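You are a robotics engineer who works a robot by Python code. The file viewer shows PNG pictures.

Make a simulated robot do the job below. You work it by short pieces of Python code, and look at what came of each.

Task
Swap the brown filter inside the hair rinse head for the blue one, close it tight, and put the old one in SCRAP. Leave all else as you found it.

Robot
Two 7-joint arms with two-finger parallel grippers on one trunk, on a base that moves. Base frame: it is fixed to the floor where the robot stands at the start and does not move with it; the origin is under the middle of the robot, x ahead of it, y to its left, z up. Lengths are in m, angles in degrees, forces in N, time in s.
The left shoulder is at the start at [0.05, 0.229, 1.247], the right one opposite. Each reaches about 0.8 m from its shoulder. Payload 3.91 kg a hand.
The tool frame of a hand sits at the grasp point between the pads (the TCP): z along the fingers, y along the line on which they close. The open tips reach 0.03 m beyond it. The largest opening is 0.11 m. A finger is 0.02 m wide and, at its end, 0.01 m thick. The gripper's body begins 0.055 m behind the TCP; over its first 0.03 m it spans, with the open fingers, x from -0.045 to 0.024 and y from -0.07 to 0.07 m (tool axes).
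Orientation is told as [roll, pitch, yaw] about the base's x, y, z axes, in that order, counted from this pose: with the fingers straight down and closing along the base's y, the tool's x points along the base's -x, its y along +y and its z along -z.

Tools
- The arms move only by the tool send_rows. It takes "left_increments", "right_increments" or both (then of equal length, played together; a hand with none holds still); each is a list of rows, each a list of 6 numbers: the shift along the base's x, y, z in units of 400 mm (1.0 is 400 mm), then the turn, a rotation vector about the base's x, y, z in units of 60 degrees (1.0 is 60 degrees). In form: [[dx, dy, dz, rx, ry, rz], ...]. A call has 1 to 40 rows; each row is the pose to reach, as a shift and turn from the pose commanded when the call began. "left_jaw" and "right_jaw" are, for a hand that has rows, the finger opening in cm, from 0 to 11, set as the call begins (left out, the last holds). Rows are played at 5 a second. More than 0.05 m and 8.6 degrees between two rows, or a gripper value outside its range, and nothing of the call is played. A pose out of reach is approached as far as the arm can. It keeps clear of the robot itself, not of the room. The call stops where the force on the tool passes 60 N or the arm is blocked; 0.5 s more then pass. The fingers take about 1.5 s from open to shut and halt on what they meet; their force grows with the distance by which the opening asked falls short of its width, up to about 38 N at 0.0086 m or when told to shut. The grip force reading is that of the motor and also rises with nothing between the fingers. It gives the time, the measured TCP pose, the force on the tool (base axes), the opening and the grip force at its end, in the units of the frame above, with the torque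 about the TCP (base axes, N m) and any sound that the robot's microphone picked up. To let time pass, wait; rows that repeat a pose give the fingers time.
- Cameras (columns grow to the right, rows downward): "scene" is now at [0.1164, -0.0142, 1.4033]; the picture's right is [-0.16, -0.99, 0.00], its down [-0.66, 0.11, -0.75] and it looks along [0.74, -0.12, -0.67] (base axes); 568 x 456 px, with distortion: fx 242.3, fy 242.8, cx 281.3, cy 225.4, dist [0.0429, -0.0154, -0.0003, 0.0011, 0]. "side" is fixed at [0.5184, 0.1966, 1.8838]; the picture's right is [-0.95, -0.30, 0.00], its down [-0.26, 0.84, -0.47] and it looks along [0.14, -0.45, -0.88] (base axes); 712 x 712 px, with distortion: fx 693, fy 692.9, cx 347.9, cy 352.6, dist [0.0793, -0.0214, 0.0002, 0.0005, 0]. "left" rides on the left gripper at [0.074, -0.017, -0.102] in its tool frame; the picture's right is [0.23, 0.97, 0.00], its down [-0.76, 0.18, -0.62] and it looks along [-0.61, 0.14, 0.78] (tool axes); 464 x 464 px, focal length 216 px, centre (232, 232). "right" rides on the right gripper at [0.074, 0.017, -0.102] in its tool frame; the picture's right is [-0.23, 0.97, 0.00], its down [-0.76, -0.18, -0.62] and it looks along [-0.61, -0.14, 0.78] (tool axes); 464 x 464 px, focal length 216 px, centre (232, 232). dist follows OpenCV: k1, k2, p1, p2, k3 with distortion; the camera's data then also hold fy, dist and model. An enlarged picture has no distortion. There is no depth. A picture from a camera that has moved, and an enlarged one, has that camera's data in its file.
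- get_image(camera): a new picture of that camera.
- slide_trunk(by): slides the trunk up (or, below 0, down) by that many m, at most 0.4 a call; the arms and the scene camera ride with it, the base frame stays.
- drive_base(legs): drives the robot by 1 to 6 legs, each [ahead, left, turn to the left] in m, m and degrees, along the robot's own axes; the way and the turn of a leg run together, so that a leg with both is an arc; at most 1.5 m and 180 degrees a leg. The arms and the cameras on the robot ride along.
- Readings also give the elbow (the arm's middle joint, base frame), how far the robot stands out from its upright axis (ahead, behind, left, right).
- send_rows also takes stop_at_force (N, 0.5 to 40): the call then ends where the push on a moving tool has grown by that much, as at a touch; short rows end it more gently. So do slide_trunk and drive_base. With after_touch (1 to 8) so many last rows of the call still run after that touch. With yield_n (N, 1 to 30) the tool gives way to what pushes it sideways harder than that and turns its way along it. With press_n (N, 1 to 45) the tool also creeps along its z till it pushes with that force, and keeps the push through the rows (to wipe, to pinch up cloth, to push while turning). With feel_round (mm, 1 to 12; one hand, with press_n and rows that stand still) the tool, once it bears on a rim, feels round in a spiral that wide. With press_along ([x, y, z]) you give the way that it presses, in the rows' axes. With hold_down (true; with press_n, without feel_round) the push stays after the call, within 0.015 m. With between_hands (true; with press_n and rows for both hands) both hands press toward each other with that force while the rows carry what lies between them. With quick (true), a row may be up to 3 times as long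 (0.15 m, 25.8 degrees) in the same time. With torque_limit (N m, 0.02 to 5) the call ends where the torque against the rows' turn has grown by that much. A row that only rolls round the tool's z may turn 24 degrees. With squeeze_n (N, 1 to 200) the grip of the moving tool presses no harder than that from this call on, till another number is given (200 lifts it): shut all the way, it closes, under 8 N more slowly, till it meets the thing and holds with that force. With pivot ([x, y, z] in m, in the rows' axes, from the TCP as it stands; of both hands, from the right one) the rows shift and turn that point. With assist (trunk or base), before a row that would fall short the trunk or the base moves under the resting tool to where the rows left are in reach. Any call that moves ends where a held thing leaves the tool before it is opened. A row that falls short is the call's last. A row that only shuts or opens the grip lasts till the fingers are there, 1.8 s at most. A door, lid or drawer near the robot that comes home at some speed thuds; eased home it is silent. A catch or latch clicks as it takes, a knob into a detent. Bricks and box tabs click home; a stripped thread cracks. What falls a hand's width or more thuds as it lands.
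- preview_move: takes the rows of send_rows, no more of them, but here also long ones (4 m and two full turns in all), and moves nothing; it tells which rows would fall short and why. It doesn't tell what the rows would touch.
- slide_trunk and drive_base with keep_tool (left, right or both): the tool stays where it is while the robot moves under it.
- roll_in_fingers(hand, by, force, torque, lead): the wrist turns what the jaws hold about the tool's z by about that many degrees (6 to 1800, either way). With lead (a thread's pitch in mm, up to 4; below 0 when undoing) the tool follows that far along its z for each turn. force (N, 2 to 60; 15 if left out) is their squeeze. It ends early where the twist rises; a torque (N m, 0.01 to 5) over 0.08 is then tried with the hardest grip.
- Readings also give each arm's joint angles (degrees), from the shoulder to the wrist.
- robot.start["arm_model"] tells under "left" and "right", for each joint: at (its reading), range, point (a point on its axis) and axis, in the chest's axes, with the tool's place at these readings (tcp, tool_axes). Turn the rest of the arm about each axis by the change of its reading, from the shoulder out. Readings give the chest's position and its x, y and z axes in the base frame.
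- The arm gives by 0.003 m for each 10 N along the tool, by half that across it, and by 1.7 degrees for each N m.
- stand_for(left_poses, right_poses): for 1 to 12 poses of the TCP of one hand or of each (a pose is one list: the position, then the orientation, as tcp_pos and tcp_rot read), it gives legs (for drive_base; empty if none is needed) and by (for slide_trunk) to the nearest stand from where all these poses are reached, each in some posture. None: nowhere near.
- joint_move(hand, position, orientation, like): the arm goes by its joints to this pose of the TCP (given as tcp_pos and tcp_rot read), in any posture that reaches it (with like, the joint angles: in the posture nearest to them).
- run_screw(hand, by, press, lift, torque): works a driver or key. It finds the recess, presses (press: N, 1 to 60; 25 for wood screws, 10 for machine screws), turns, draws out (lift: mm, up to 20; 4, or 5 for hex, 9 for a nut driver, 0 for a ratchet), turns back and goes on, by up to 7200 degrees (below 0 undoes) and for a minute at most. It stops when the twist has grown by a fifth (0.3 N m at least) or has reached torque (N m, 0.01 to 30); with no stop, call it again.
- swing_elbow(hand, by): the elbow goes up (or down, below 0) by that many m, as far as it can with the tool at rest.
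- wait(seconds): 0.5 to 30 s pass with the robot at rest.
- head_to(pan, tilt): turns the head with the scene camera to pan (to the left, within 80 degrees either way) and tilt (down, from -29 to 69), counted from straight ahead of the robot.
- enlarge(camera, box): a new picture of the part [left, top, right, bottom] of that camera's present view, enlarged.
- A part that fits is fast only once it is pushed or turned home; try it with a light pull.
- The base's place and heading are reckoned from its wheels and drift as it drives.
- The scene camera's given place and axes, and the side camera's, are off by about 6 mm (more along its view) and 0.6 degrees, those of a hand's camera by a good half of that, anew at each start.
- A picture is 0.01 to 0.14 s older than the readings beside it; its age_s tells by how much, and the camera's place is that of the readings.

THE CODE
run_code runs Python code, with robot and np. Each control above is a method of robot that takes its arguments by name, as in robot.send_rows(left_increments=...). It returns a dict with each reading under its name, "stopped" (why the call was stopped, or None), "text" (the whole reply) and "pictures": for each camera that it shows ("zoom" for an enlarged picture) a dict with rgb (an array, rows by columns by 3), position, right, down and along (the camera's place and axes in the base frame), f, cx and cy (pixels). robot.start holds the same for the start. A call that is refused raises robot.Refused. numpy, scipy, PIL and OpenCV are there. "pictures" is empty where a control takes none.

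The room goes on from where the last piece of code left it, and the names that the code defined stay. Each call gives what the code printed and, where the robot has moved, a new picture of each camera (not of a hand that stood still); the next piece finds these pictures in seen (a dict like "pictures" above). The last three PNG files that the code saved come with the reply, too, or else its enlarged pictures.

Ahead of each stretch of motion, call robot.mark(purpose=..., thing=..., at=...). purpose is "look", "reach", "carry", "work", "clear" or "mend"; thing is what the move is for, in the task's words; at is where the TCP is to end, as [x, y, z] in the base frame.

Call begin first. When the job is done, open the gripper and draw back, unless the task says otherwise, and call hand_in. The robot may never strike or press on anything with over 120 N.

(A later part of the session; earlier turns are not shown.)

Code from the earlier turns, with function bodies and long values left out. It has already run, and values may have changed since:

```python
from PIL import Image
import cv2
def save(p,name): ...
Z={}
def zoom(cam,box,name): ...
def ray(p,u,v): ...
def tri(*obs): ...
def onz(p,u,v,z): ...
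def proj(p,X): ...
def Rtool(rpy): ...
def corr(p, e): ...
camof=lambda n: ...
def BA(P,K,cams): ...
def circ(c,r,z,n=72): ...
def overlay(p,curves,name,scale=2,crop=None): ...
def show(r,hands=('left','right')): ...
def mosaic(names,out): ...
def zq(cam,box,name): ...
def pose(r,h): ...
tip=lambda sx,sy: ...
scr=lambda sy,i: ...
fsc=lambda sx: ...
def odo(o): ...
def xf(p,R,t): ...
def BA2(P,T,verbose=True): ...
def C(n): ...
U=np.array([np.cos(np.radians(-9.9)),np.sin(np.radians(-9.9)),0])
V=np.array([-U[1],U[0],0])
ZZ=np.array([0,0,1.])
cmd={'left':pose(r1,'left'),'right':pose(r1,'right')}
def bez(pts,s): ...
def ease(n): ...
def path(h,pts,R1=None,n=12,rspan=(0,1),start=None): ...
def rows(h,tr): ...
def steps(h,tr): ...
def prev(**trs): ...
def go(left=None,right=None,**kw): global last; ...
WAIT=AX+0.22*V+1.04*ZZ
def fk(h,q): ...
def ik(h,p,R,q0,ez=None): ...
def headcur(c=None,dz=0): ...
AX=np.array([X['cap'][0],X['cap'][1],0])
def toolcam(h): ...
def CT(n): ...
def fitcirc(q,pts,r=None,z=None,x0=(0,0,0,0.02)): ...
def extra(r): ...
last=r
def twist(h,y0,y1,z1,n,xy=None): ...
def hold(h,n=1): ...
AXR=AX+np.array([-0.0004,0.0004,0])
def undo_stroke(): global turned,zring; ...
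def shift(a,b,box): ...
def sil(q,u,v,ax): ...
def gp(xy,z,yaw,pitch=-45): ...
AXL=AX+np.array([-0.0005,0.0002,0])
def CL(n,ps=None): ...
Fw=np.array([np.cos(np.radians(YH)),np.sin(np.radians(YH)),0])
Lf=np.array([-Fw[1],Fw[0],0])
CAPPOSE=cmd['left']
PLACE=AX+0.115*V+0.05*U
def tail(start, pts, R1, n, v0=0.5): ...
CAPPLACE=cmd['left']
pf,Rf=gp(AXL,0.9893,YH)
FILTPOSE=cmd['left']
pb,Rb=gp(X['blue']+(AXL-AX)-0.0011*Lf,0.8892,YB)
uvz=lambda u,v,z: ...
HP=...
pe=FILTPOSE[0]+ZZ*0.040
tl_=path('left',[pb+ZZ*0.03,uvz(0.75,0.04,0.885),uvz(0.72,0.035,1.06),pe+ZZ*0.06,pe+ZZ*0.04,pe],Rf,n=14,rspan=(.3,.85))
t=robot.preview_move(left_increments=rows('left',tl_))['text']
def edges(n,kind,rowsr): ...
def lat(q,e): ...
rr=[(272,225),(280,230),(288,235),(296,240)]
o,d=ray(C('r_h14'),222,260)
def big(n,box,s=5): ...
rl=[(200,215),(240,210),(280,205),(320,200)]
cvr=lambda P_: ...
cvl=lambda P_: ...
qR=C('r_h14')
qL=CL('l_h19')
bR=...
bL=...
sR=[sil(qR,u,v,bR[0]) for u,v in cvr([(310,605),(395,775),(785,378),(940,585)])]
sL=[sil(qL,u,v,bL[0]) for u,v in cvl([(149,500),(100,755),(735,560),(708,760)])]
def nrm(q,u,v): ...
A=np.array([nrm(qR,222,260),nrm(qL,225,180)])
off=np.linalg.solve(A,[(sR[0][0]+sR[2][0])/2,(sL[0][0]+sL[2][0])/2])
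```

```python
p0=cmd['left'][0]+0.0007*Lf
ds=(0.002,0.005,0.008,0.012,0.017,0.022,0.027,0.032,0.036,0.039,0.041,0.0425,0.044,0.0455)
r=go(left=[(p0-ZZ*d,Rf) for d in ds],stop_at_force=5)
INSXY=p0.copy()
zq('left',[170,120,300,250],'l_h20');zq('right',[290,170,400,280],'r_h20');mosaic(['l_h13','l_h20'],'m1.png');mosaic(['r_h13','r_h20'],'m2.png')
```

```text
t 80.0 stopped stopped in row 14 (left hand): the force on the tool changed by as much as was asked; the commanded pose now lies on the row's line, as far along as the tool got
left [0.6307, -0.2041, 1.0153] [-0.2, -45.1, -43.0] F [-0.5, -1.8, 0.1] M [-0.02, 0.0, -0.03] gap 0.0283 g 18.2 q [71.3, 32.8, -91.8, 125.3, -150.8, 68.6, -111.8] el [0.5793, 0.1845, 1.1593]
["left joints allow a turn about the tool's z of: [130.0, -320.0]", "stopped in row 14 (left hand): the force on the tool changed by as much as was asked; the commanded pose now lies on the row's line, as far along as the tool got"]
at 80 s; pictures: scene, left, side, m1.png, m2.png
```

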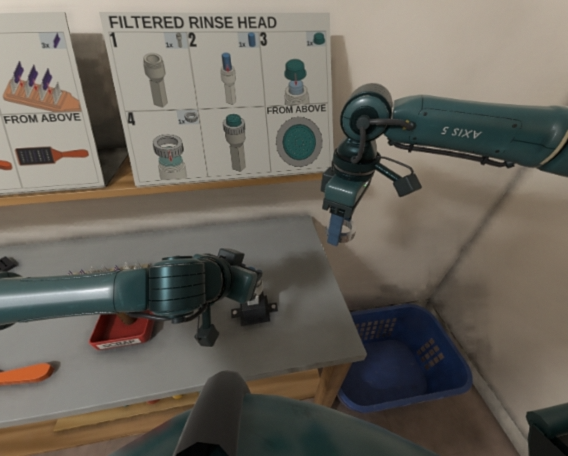

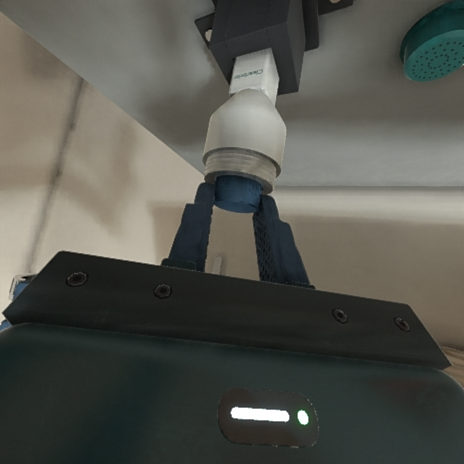

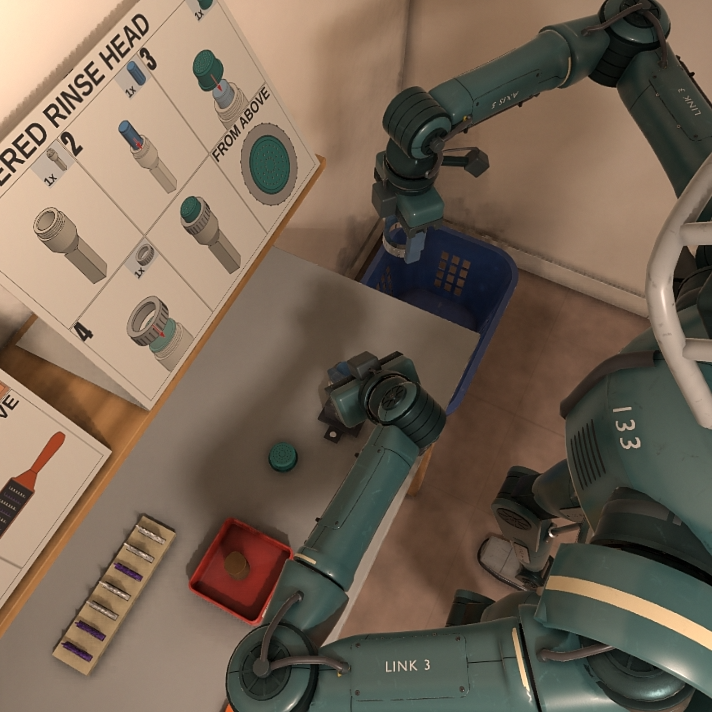

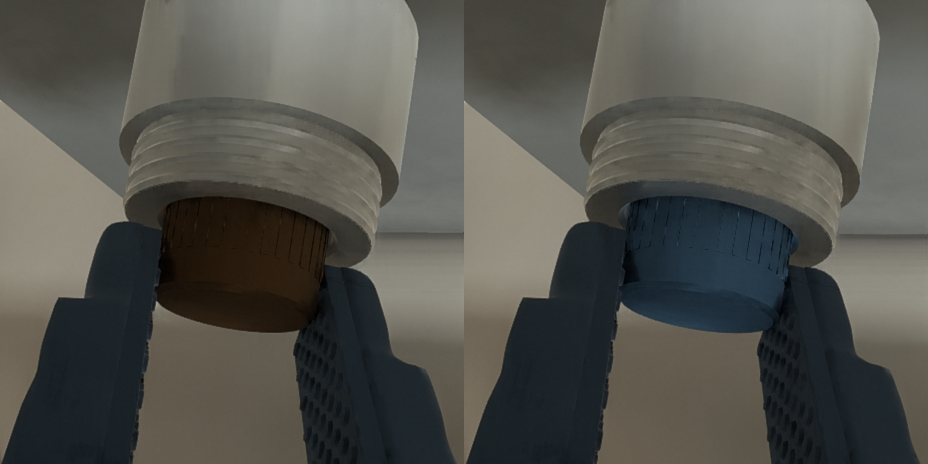

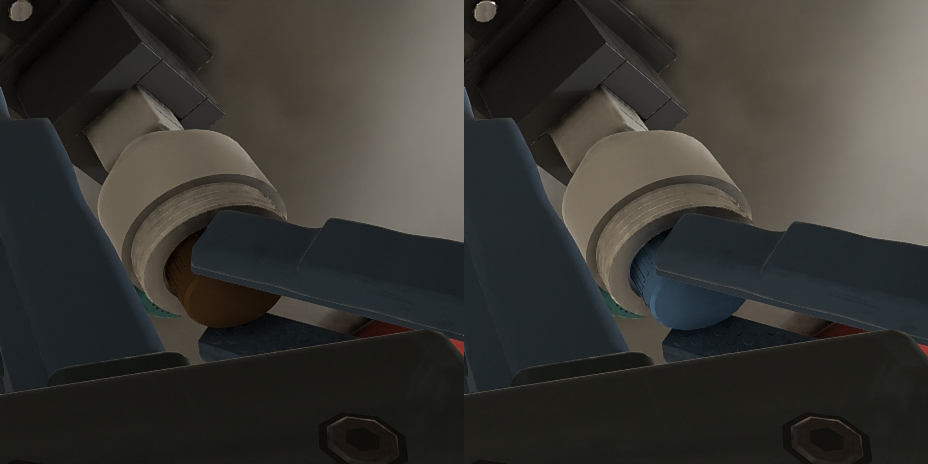

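```python
cmd['left']=(np.array([INSXY[0],INSXY[1],1.0158]),Rf)
p0=cmd['left'][0];pq,Rq=CAPPLACE;pq=pq-0.0005*Lf
tl_=path('left',[p0-0.04*Rf[:,2],p0-0.09*Rf[:,2]+0.01*ZZ,np.array([pq[0],pq[1],1.10])-0.04*Fw,pq+ZZ*0.10-0.01*Fw,pq],Rq,n=14,rspan=(.2,.9))
t=robot.preview_move(left_increments=rows('left',tl_))['text'];print(steps('left',tl_),t)
if 'every row' in t:
    robot.mark(purpose='clear',thing='blue filter',at=list(map(float,p0)))
    go(left=hold('left'),left_jaw=5.6)
    zq('left',[170,120,300,250],'l_h21')
    robot.mark(purpose='reach',thing='teal spray cap',at=list(map(float,pq)))
    go(left=tl_)
    zq('left',[170,120,300,250],'l_h22');zq('right',[290,170,400,280],'r_h22');zq('side',[290,335,410,455],'side_h22');zq('scene',[212,250,292,314],'scene_h22')
    mosaic(['l_capdown','l_h22','l_h9'],'m1.png');mosaic(['scene_h11','scene_h22'],'m2.png')
    print(shift('l_h11','l_h22',[140,280,320,345]))
```

```text
(np.float64(0.0327), np.float64(0.3)) every row is in reach
t 80.7 stopped None
left [0.6307, -0.2041, 1.0152] [-0.2, -45.1, -43.0] F [0.8, 0.2, -0.8] M [0.02, -0.01, 0.01] gap 0.0556 g 0.0 q [71.3, 32.8, -91.8, 125.3, -150.8, 68.7, -111.8] el [0.5793, 0.1845, 1.1593]
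["left joints allow a turn about the tool's z of: [130.0, -320.0]"]
t 83.9 stopped None
left [0.7007, -0.0987, 0.8836] [-0.4, -45.0, -44.9] F [-0.1, 1.2, 0.2] M [0.02, 0.01, 0.04] gap 0.0556 g 0.0 q [56.6, 48.6, -93.4, 108.2, -158.4, 36.1, -125.7] el [0.5206, 0.267, 1.1233]
["left joints allow a turn about the tool's z of: [60.0, -290.0]"]
(-4, 4, 0.966)
at 84 s; pictures: scene, left, side, m1.png, m2.png
```

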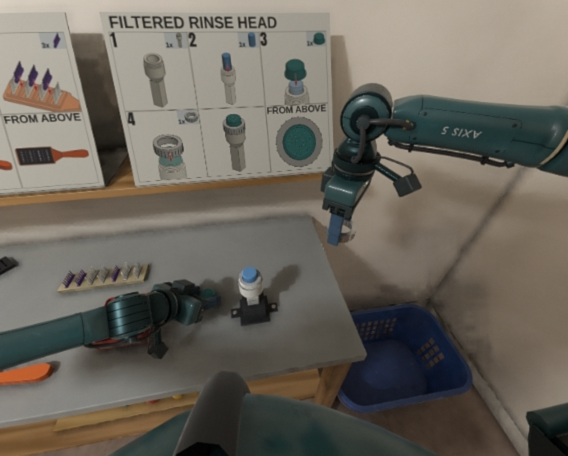

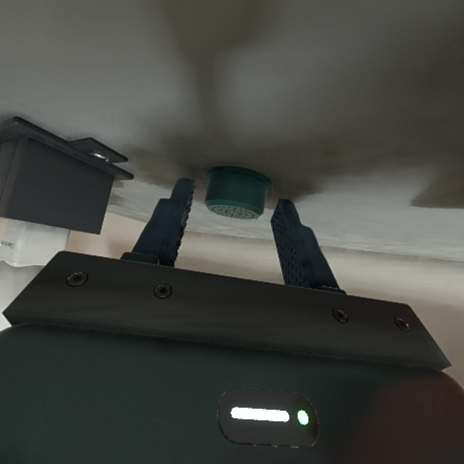

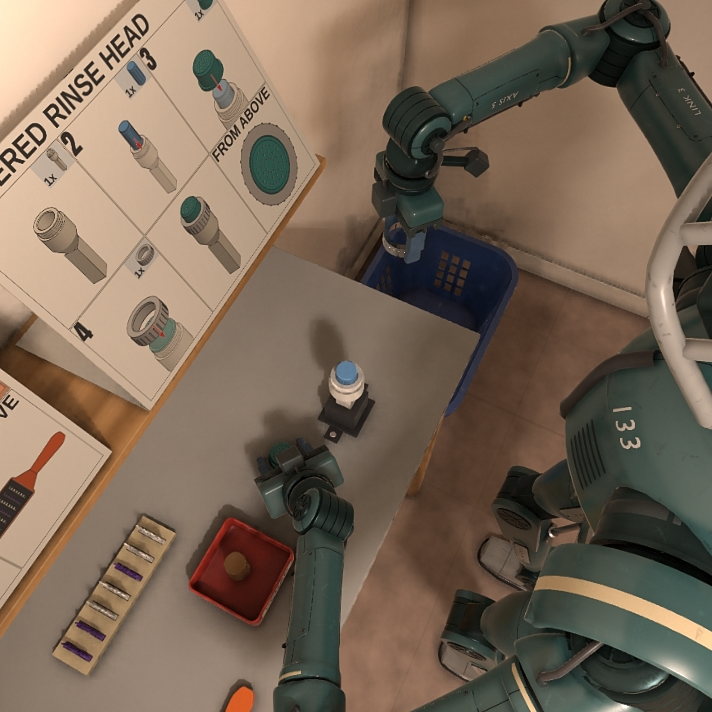

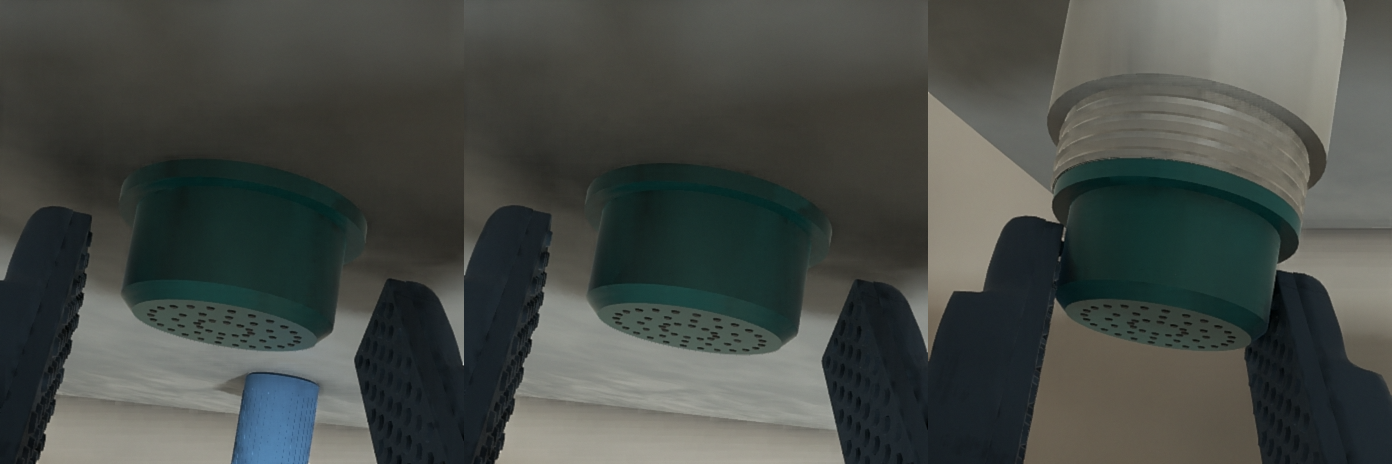

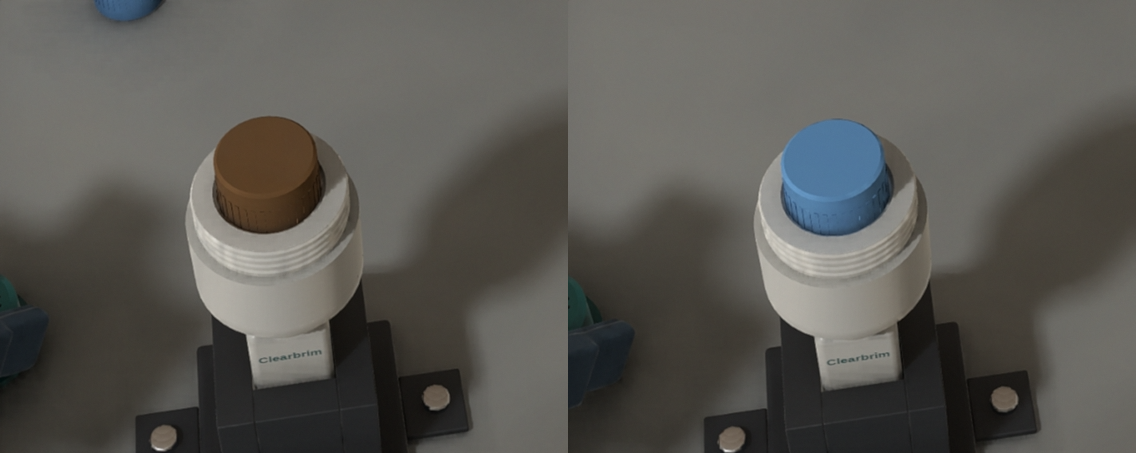

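```python
go(left=hold('left'),left_jaw=0,squeeze_n=15)
if last['left_gripper_force']>8:
    p0=cmd['left'][0];pe=CAPPOSE[0]-0.0004*Lf+ZZ*0.020
    tl_=path('left',[np.array([p0[0],p0[1],1.0]),np.array([p0[0],p0[1],1.10]),pe+ZZ*0.06,pe+ZZ*0.035,pe],Rf,n=14,rspan=(.1,.8))
    print(np.array([[(t[0]-pe)@U,(t[0]-pe)@V,(t[0]-pe)[2]] for t in tl_]).round(3))
    t=robot.preview_move(left_increments=rows('left',tl_))['text'];print(steps('left',tl_),t)
    if 'every row' in t:
        robot.mark(purpose='carry',thing='teal spray cap (onto the rinse head)',at=list(map(float,CAPPOSE[0])))
        go(left=tl_)
        zq('left',[170,100,300,230],'l_h23');zq('right',[290,170,400,280],'r_h23')
        Image.fromarray(big('r_h23',[100,160,350,370],4)).save('a.png');Image.fromarray(big('l_h23',[100,90,420,440],3)).save('b.png')
```

```text
t 85.5 stopped None
left [0.7008, -0.0985, 0.8835] [-0.3, -45.0, -45.0] F [-0.2, -0.1, 0.1] M [0.01, 0.0, 0.02] gap 0.0382 g 15.0 q [56.6, 48.6, -93.4, 108.2, -158.4, 36.1, -125.7] el [0.5206, 0.267, 1.1233]
["left joints allow a turn about the tool's z of: [60.0, -290.0]"]
[[ 0.051  0.115 -0.15 ]
 [ 0.051  0.115 -0.138]
 [ 0.051  0.115 -0.119]
 [ 0.05   0.114 -0.095]
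 [ 0.049  0.111 -0.068]
 [ 0.046  0.105 -0.038]
 [ 0.042  0.095 -0.009]
 [ 0.034  0.077  0.017]
 [ 0.024  0.054  0.034]
 [ 0.013  0.03   0.04 ]
 [ 0.004  0.009  0.032]
 [ 0.     0.001  0.016]
 [ 0.     0.     0.004]
 [ 0.     0.     0.   ]]
(np.float64(0.0316), np.float64(0.3)) every row is in reach
t 88.7 stopped None
left [0.6296, -0.2039, 1.0391] [-0.2, -45.1, -43.0] F [-0.2, -0.4, 0.1] M [0.0, 0.02, 0.0] gap 0.0382 g 14.6 q [74.4, 32.8, -90.4, 126.8, -146.9, 70.3, -111.8] el [0.5836, 0.1863, 1.1729]
["left joints allow a turn about the tool's z of: [130.0, -330.0]"]
at 89 s; pictures: scene, left, side, a.png, b.png
```

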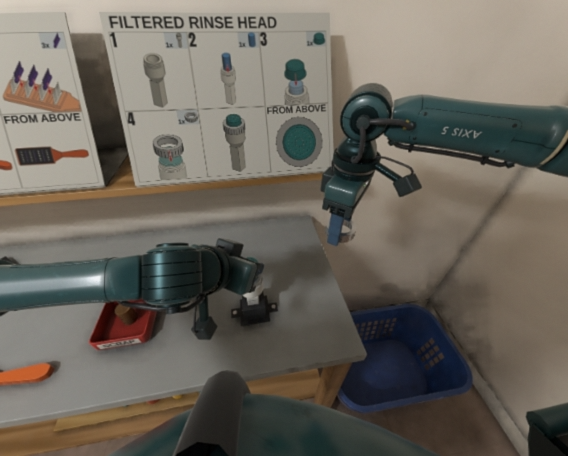

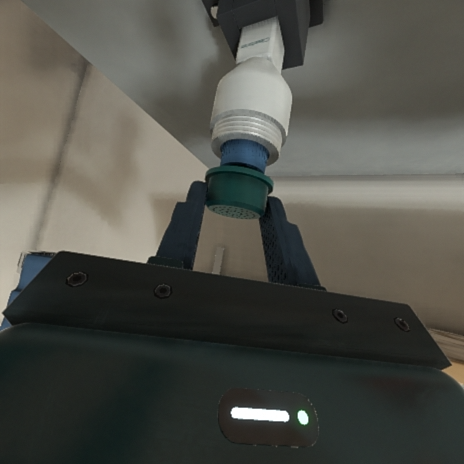

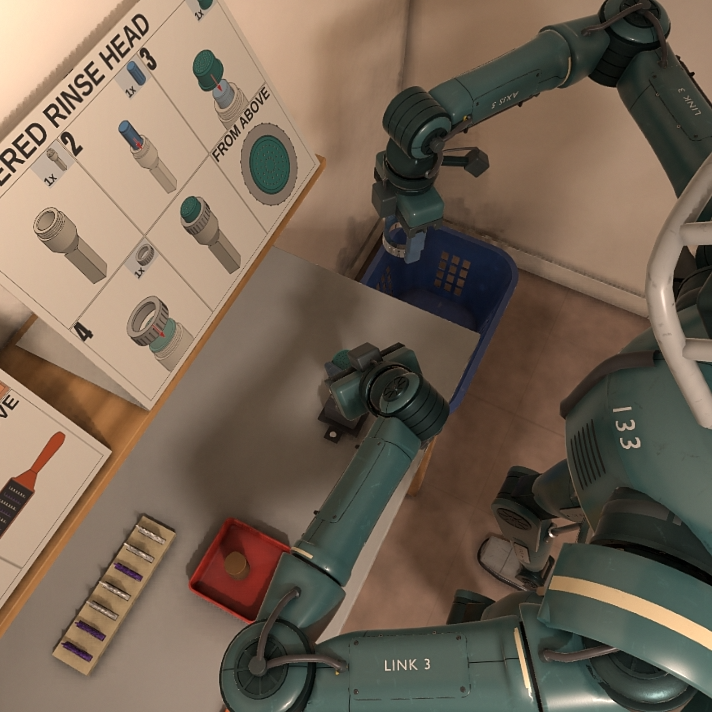

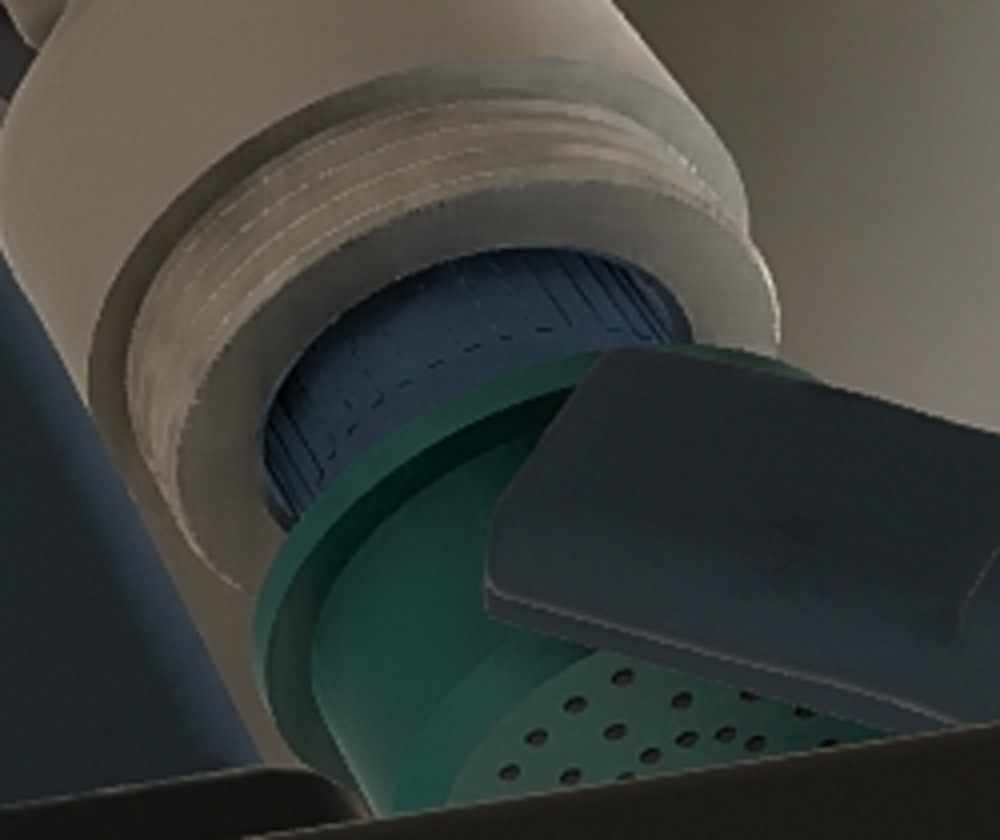

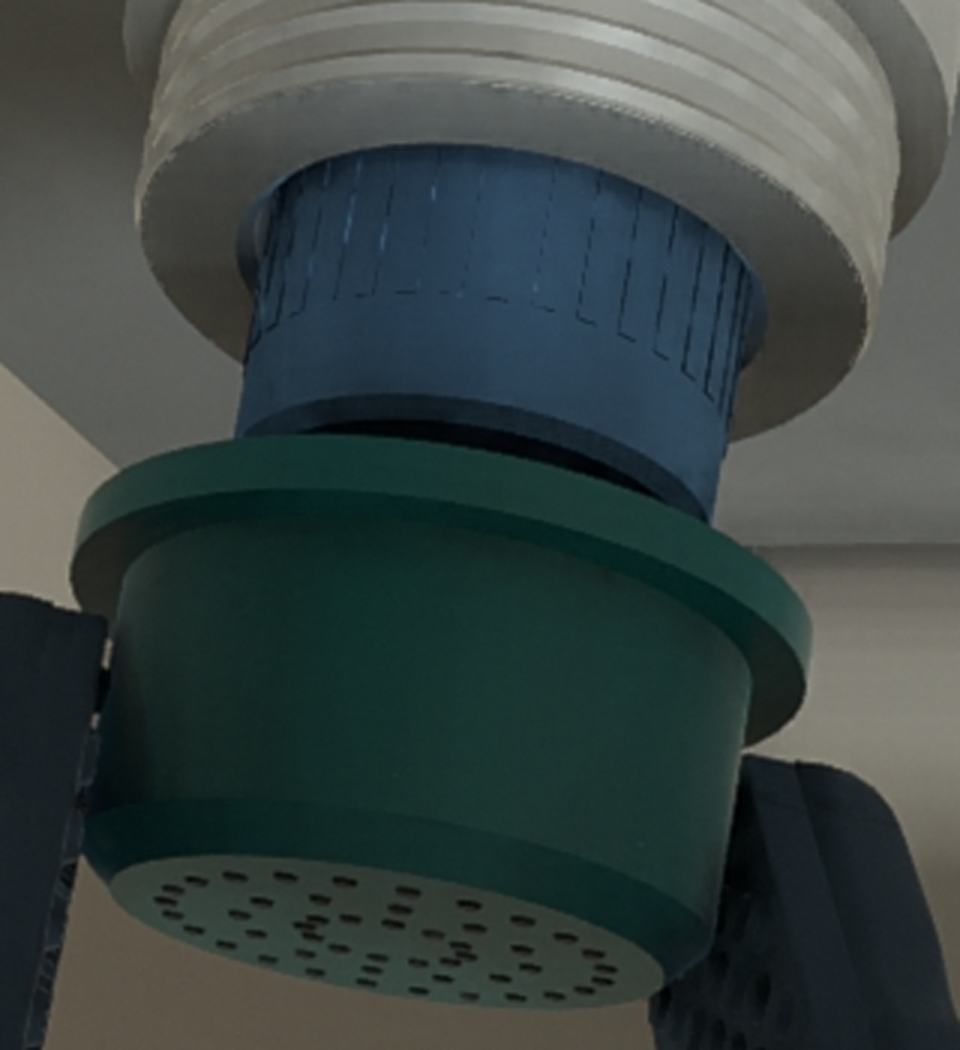

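```python
cvr=lambda P_:(np.array(P_,float)+.5)/4-.5+[100,160];cvl=lambda P_:(np.array(P_,float)+.5)/3-.5+[100,90]
qL=CL('l_h23')
print('L rim',[sil(qL,u,v,AXL) for u,v in cvl([(136,200),(870,325)])],'filter',[sil(qL,u,v,AXL) for u,v in cvl([(238,420),(716,495)])],'flange',[sil(qL,u,v,AXL) for u,v in cvl([(72,560),(811,660)])])
ax=bR[0]
print('R shoulder',[sil(qR,u,v,ax) for u,v in cvr([(125,490),(720,145)])],'rim',[sil(qR,u,v,ax) for u,v in cvr([(190,545),(765,265)])],'flange',[sil(qR,u,v,ax) for u,v in cvr([(275,725)])],'cap',[sil(qR,u,v,ax) for u,v in cvr([(345,765)])])
Image.fromarray(big('r_h9',[100,160,350,370],4)).save('a.png')
```

```text
L rim [(-0.0231, 0.987), (0.0223, 0.9871)] filter [(-0.0147, 0.9986), (0.0147, 0.9983)] flange [(-0.0229, 1.0098), (0.0217, 1.0083)]
R shoulder [(-0.0256, 0.9788), (0.0258, 0.9754)] rim [(-0.0231, 0.9872), (0.0231, 0.9884)] flange [(-0.0237, 1.008)] cap [(-0.0206, 1.0139)]
at 89 s; pictures: a.png
```

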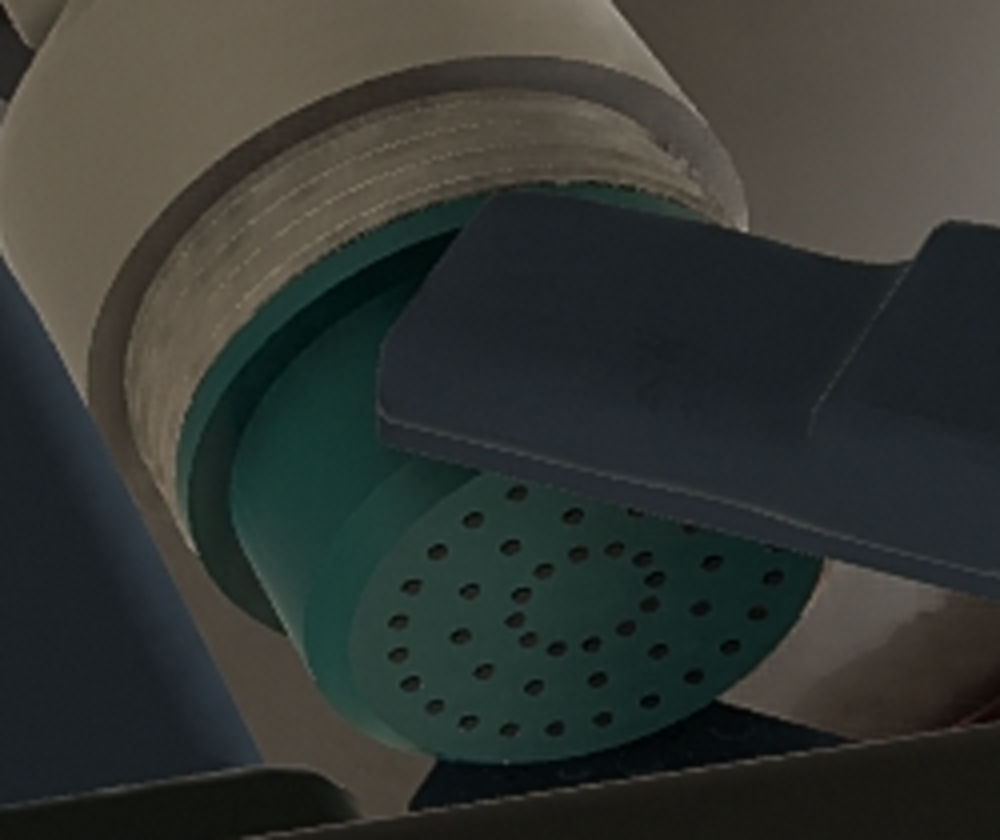

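```python
A=np.array([nrm(qR,222,260),nrm(qL,250,270)]);off=np.linalg.solve(A,[-0.0010,-0.0003]);print(off)
p0=cmd['left'][0]-np.r_[off,0]
ds=(0.0015,0.004,0.007,0.011,0.015,0.018,0.020,0.0215,0.023,0.0245,0.026)
r=go(left=[(p0-ZZ*d,Rf) for d in ds],stop_at_force=4)
INSXY=p0.copy()
zq('left',[170,120,300,250],'l_h24');zq('right',[290,170,400,280],'r_h24');mosaic(['l_h9','l_h24'],'m1.png');mosaic(['r_h9','r_h24'],'m2.png')
```

```text
[ 0.00070923 -0.00087504]
t 91.2 stopped stopped in row 10 (left hand): the force on the tool changed by as much as was asked; the commanded pose now lies on the row's line, as far along as the tool got
left [0.6289, -0.2042, 1.0178] [-0.2, -45.1, -43.0] F [-0.6, 0.4, 0.6] M [0.0, 0.01, 0.02] gap 0.0382 g 14.6 q [72.1, 32.8, -92.1, 125.7, -150.3, 68.8, -111.3] el [0.5805, 0.1848, 1.1641]
["left joints allow a turn about the tool's z of: [130.0, -320.0]", "stopped in row 10 (left hand): the force on the tool changed by as much as was asked; the commanded pose now lies on the row's line, as far along as the tool got"]
at 91 s; pictures: scene, left, side, m1.png, m2.png
```

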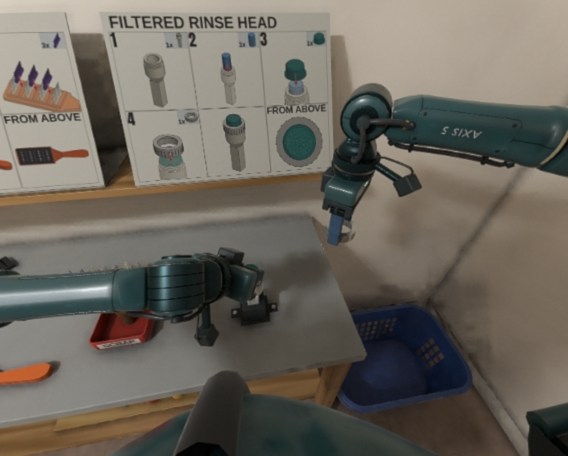

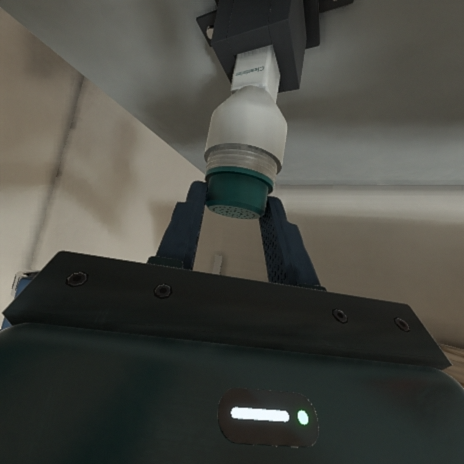

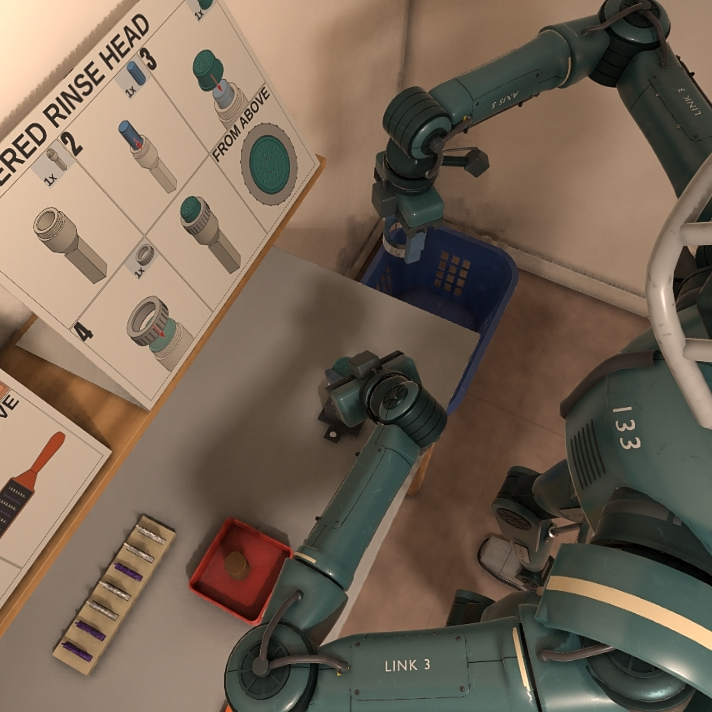

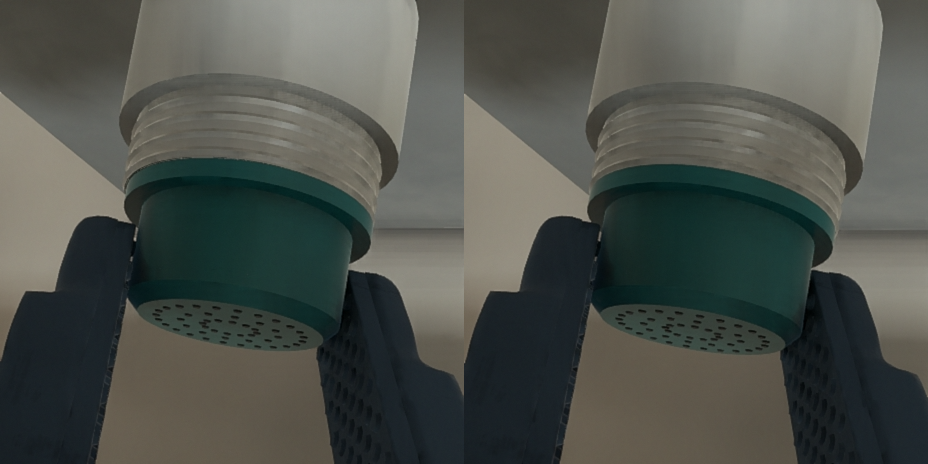

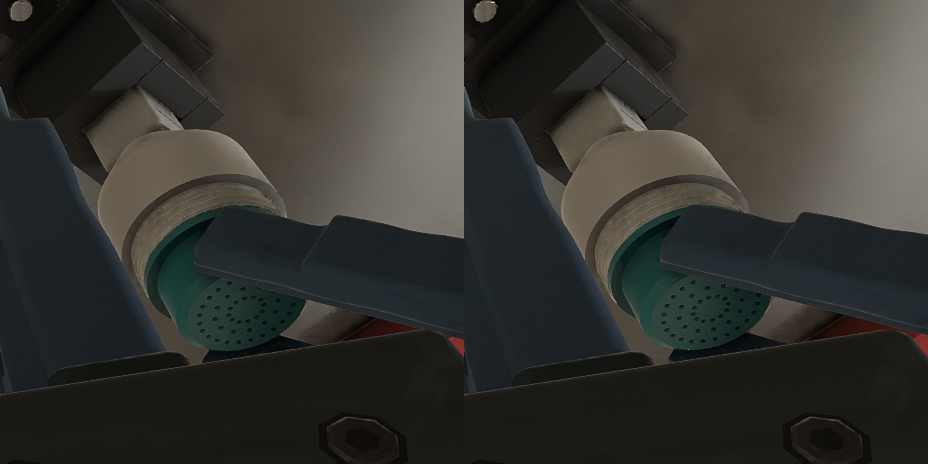

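```python
cmd['left']=(np.array([INSXY[0],INSXY[1],1.0183]),Rf);p0=cmd['left'][0]
tl_=path('left',[p0-0.045*Rf[:,2],p0-0.07*Rf[:,2]+0.02*ZZ,WAIT],Rtool([0,-45,-50]),n=12,rspan=(.2,1));tl_+=[tl_[-1]]*5
pe=AXR+ZZ*1.041
tr_=hold('right',5)+path('right',[AXR+ZZ*1.11,AXR+ZZ*1.09,pe],n=12)
t=robot.preview_move(left_increments=rows('left',tl_),right_increments=rows('right',tr_))['text'];print(t)
if 'every row' in t:
    robot.mark(purpose='clear',thing='teal spray cap',at=list(map(float,WAIT)))
    go(left=hold('left'),left_jaw=6.0)
    zq('left',[170,120,300,250],'l_h25')
    robot.mark(purpose='carry',thing='ring of the hair rinse head (back on)',at=list(map(float,AXR+ZZ*1.011)))
    go(left=tl_,right=tr_)
    zq('left',[10,110,140,240],'l_h26');zq('right',[165,125,305,265],'r_h26');zq('scene',[205,238,295,310],'scene_h26')
    mosaic(['l_h25','r_h26','r_free'],'m1.png')
    Image.fromarray(big('l_h26',[0,0,464,464],2)).save('a.png');Image.fromarray(big('scene_h26',[130,60,430,400],3)).save('b.png')
```

```text
every row is in reach
t 91.9 stopped None
left [0.6303, -0.2032, 1.0187] [-0.3, -45.1, -42.7] F [-0.2, 0.6, 0.0] M [-0.01, 0.0, 0.0] gap 0.0601 g 0.1 q [72.1, 32.7, -92.1, 125.5, -150.3, 68.7, -111.4] el [0.5805, 0.1848, 1.1641]
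["left joints allow a turn about the tool's z of: [130.0, -320.0]"]
t 95.7 stopped None
left [0.6797, 0.0043, 1.0405] [0.1, -45.1, -50.2] F [0.4, 0.6, 0.0] M [0.02, 0.03, 0.01] gap 0.0601 g 0.1 q [77.1, 77.2, -91.7, 128.3, -115.4, 36.9, -160.1] el [0.4366, 0.3604, 1.2256]
right [0.6404, -0.2157, 1.0389] [0.3, -0.3, 40.0] F [-0.1, -0.6, -0.5] M [0.03, -0.01, 0.02] gap 0.0551 g 18.3 q [92.3, 15.8, -96.0, 94.0, -88.0, 84.1, -152.0] el [0.5095, -0.4871, 1.2581]
["left joints allow a turn about the tool's z of: [10.0, -330.0]", "right joints allow a turn about the tool's z of: [320.0, -20.0]"]
at 96 s; pictures: scene, right, left, side, m1.png, a.png, b.png
```

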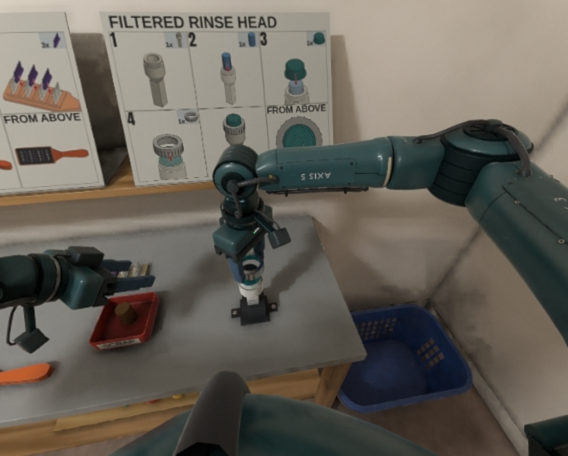

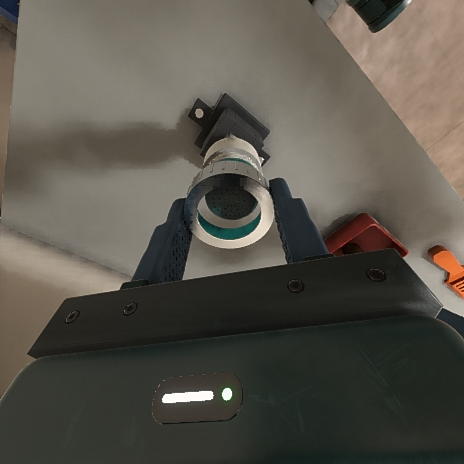

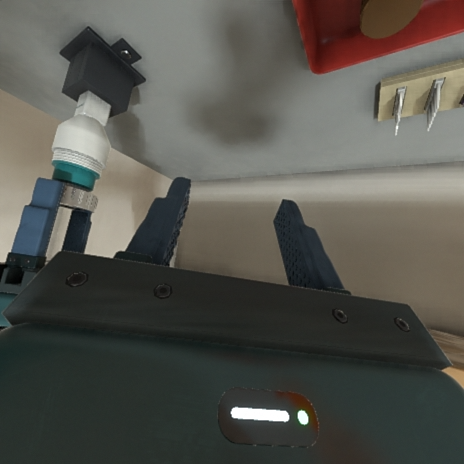

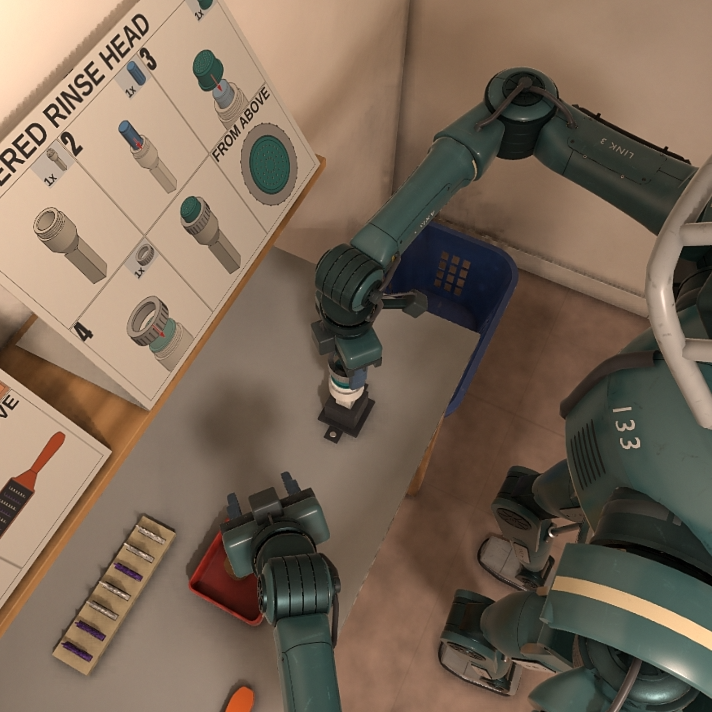

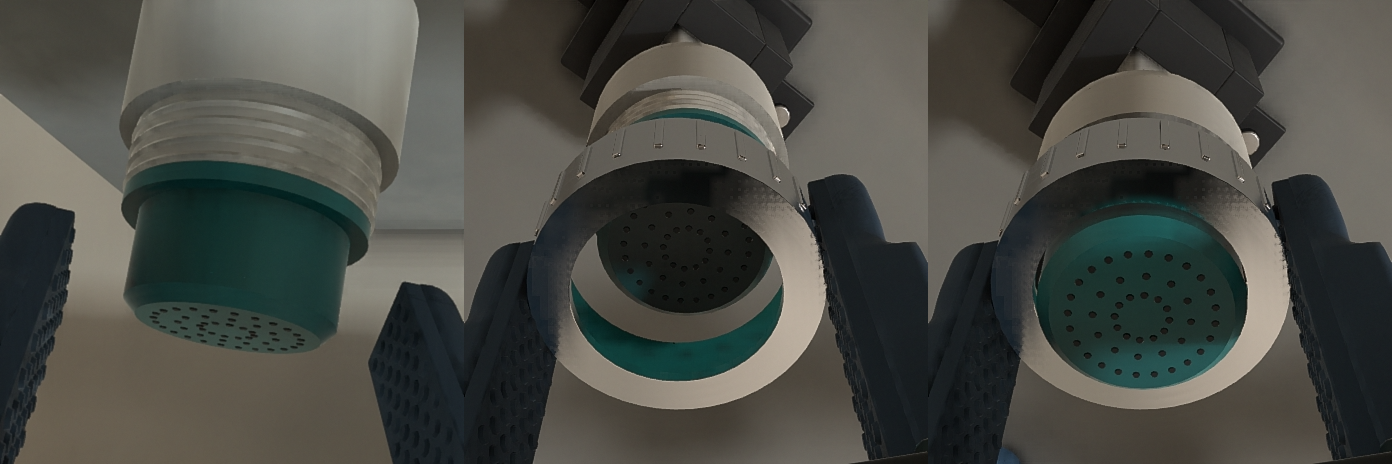

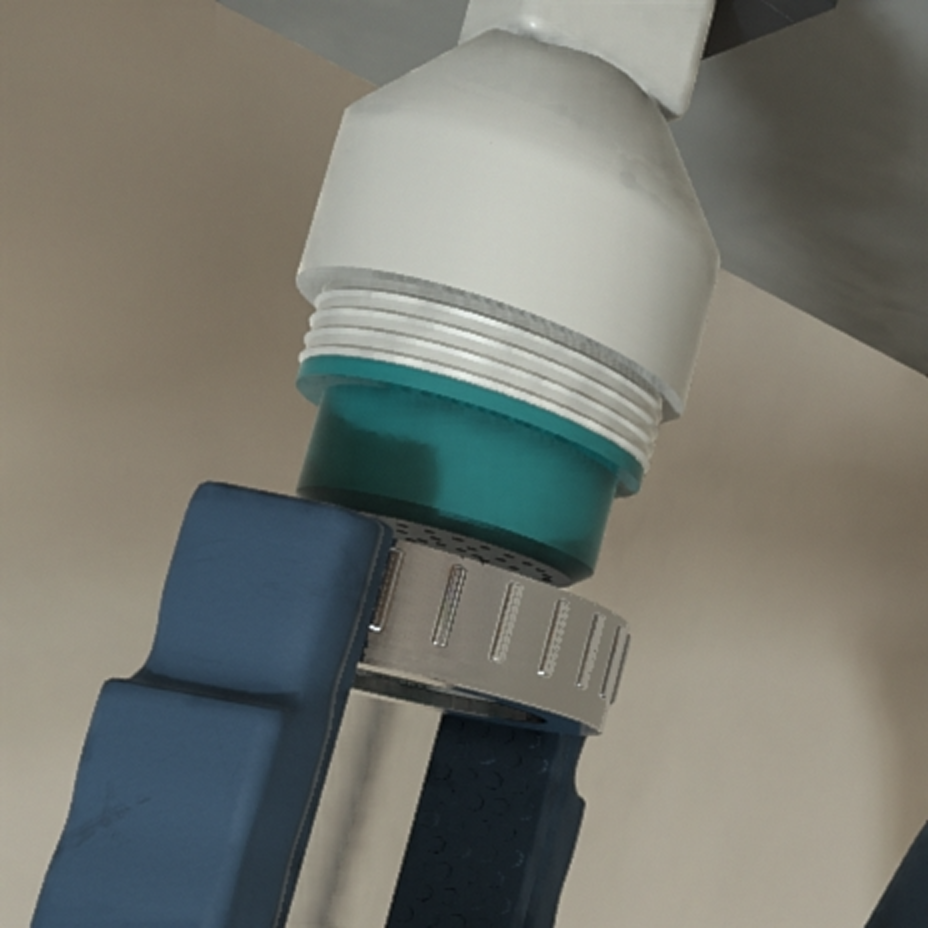

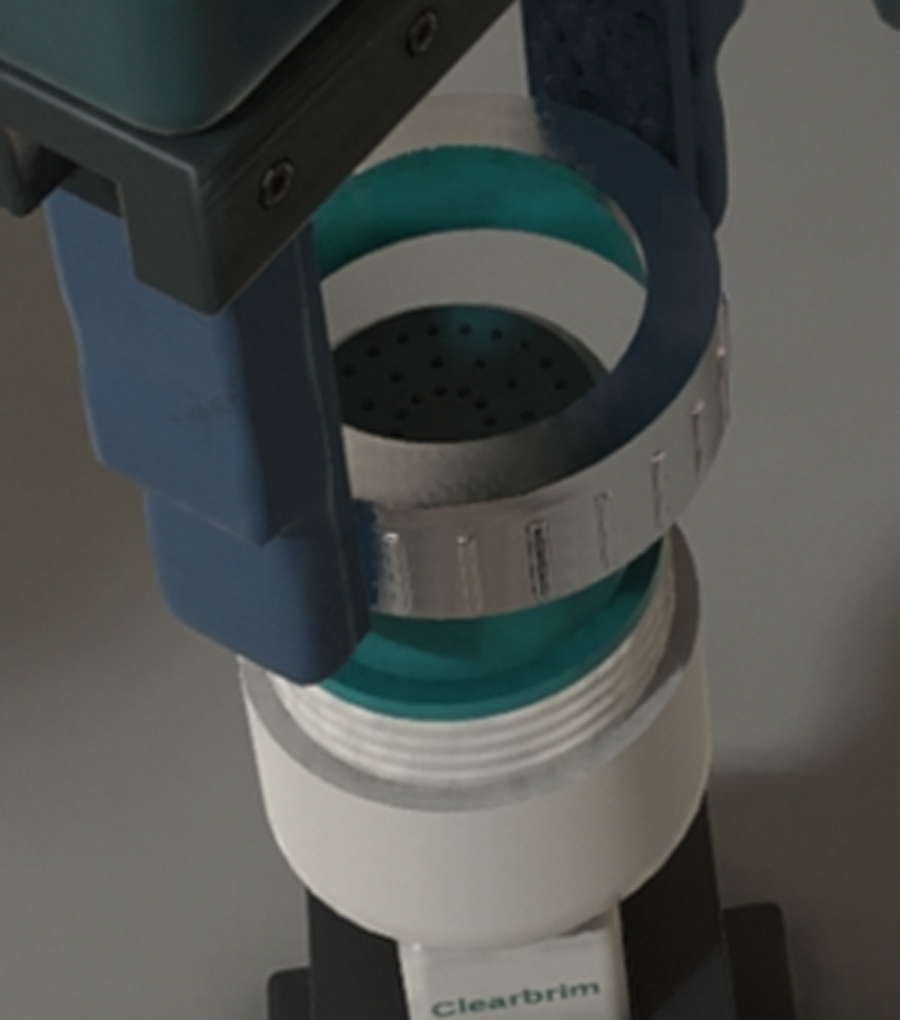

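```python
qL=CL('l_h26');cv_=lambda P_:(np.array(P_,float)+.5)/2-.5
print('L shoulder',[sil(qL,u,v,AXL) for u,v in cv_([(297,275),(683,405)])],'cap',[sil(qL,u,v,AXL) for u,v in cv_([(299,480),(598,560)])],'ring',[sil(qL,u,v,AXL) for u,v in cv_([(628,624),(603,727)])])
print('ref: body',[sil(C('l_free'),u,v,AX) for u,v in [(114,165),(325,240)]],'ring',[sil(C('l_free'),u,v,AX) for u,v in [(321,275),(309,328)]])
q=CT('r_h26')
print('cap now',sil(q,686-464,247,np.zeros(3)),'cap ref',sil(q,1144-928,317,np.zeros(3)),'ring hole',[sil(q,u,v,np.zeros(3)) for u,v in [(570-464,288),(784-464,295)]],'body',[sil(q,u,v,np.zeros(3)) for u,v in [(594-464,120),(782-464,125)]])
```

```text
L shoulder [(-0.0247, 0.9733), (0.0266, 0.9727)] cap [(-0.0182, 1.003), (0.0204, 1.0022)] ring [(0.0266, 1.0113), (0.0268, 1.029)]
ref: body [(-0.0279, 0.9735), (0.0237, 0.9739)] ring [(0.025, 0.985), (0.0253, 1.0022)]
cap now (-0.0014, 0.0307) cap ref (-0.0004, 0.0053) ring hole [(0.0201, 0.0062), (-0.0196, 0.0056)] body [(0.024, 0.0822), (-0.0271, 0.0759)]
at 96 s; pictures: none, as the robot has not moved
```

```python
qs=C('scene_h26');cs=lambda P_:(np.array(P_,float)+.5)/3-.5+[130,60]
print('scene ring',[sil(qs,u,v,AX) for u,v in cs([(720,262)])],'hole',[sil(qs,u,v,AX) for u,v in cs([(648,270)])],'body',[sil(qs,u,v,AX) for u,v in cs([(705,660),(252,735)])])
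print(fitcirc(qs,cs([(315,212),(380,162),(470,145),(570,168),(648,275),(610,372),(520,430),(430,440),(350,427)]),z=1.029,x0=(.64,-.214,0,.02)))
zq('side',[290,320,410,440],'side_h26');Image.fromarray(big('side_h26',[190,150,490,500],3)).save('a.png')
print(nrm(qs,300,250),nrm(qL,230,230))
```

```text
scene ring [(-0.0305, 1.0311)] hole [(-0.023, 1.0301)] body [(-0.0256, 0.9612), (0.0263, 0.9618)]
(array([ 0.6404, -0.2176, -0.0052,  0.02  ]), np.float64(0.54))
[0.14490184 0.98944603] [0.98550079 0.16967086]
at 96 s; pictures: a.png
```

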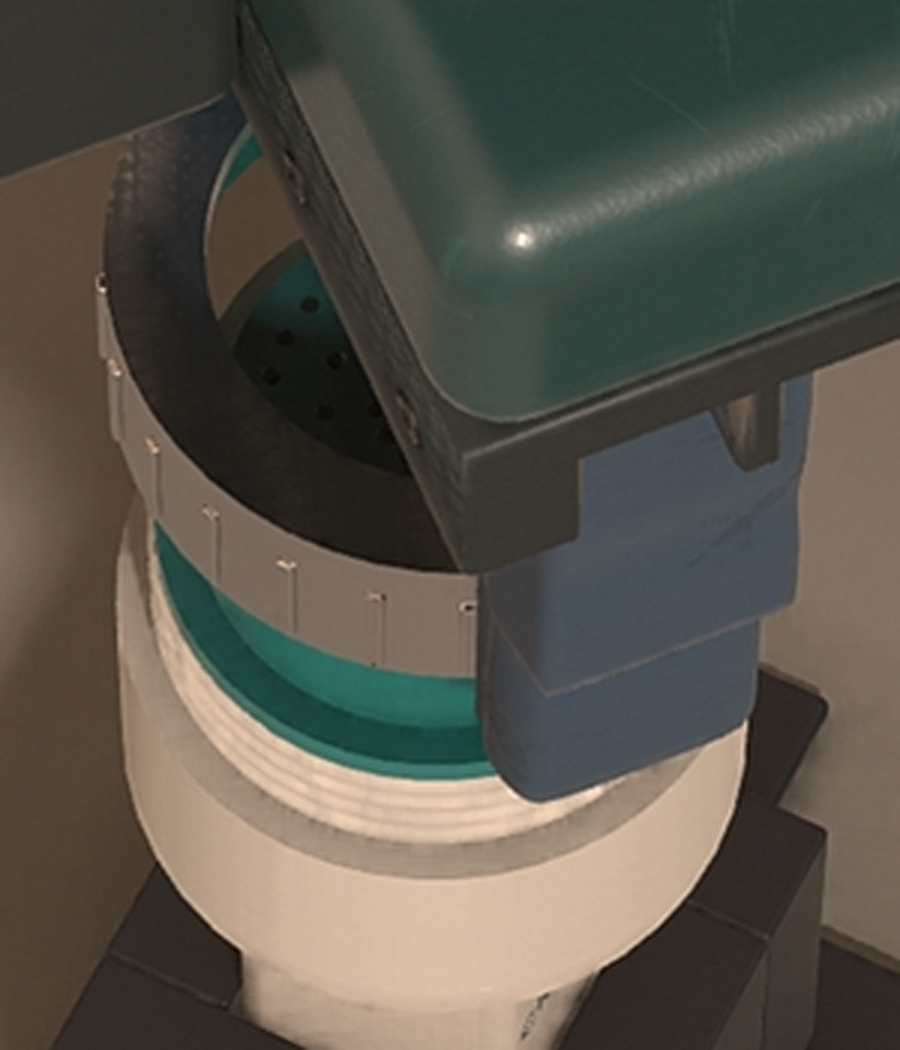

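```python
q=CT('r_h26')
print('ring in tool',fitcirc(q,[(529-464,290),(678-464,160),(826-464,290),(677-464,409),(572-464,372),(783-464,374)],r=0.028))
p0=cmd['right'][0]+np.array([0.0015,0.0024,0]);Rr=cmd['right'][1]
ds=(0.002,0.005,0.009,0.013,0.017,0.020,0.023,0.0255,0.028,0.030,0.0315,0.033,0.0345)
r=go(right=[(p0-ZZ*d,Rr) for d in ds],stop_at_force=4)
RXY=p0.copy()
zq('left',[20,105,140,225],'l_h27');zq('right',[165,125,305,265],'r_h27')
mosaic(['l_free','l_h27'],'m1.png');mosaic(['r_free','r_h27'],'m2.png')
```

```text
ring in tool (array([-0.0003, -0.0002,  0.0111,  0.02  ]), np.float64(0.11))
t 99.0 stopped stopped in row 13 (right hand): the force on the tool changed by as much as was asked; the commanded pose now lies on the row's line, as far along as the tool got
right [0.6417, -0.2133, 1.0081] [0.2, -0.3, 40.0] F [0.1, -0.2, -0.1] M [-0.05, -0.02, 0.0] gap 0.0551 g 18.6 q [89.4, 14.8, -98.0, 92.8, -91.0, 81.6, -152.0] el [0.5101, -0.4809, 1.2389]
["right joints allow a turn about the tool's z of: [320.0, -20.0]", "stopped in row 13 (right hand): the force on the tool changed by as much as was asked; the commanded pose now lies on the row's line, as far along as the tool got"]
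at 99 s; pictures: scene, right, side, m1.png, m2.png
```

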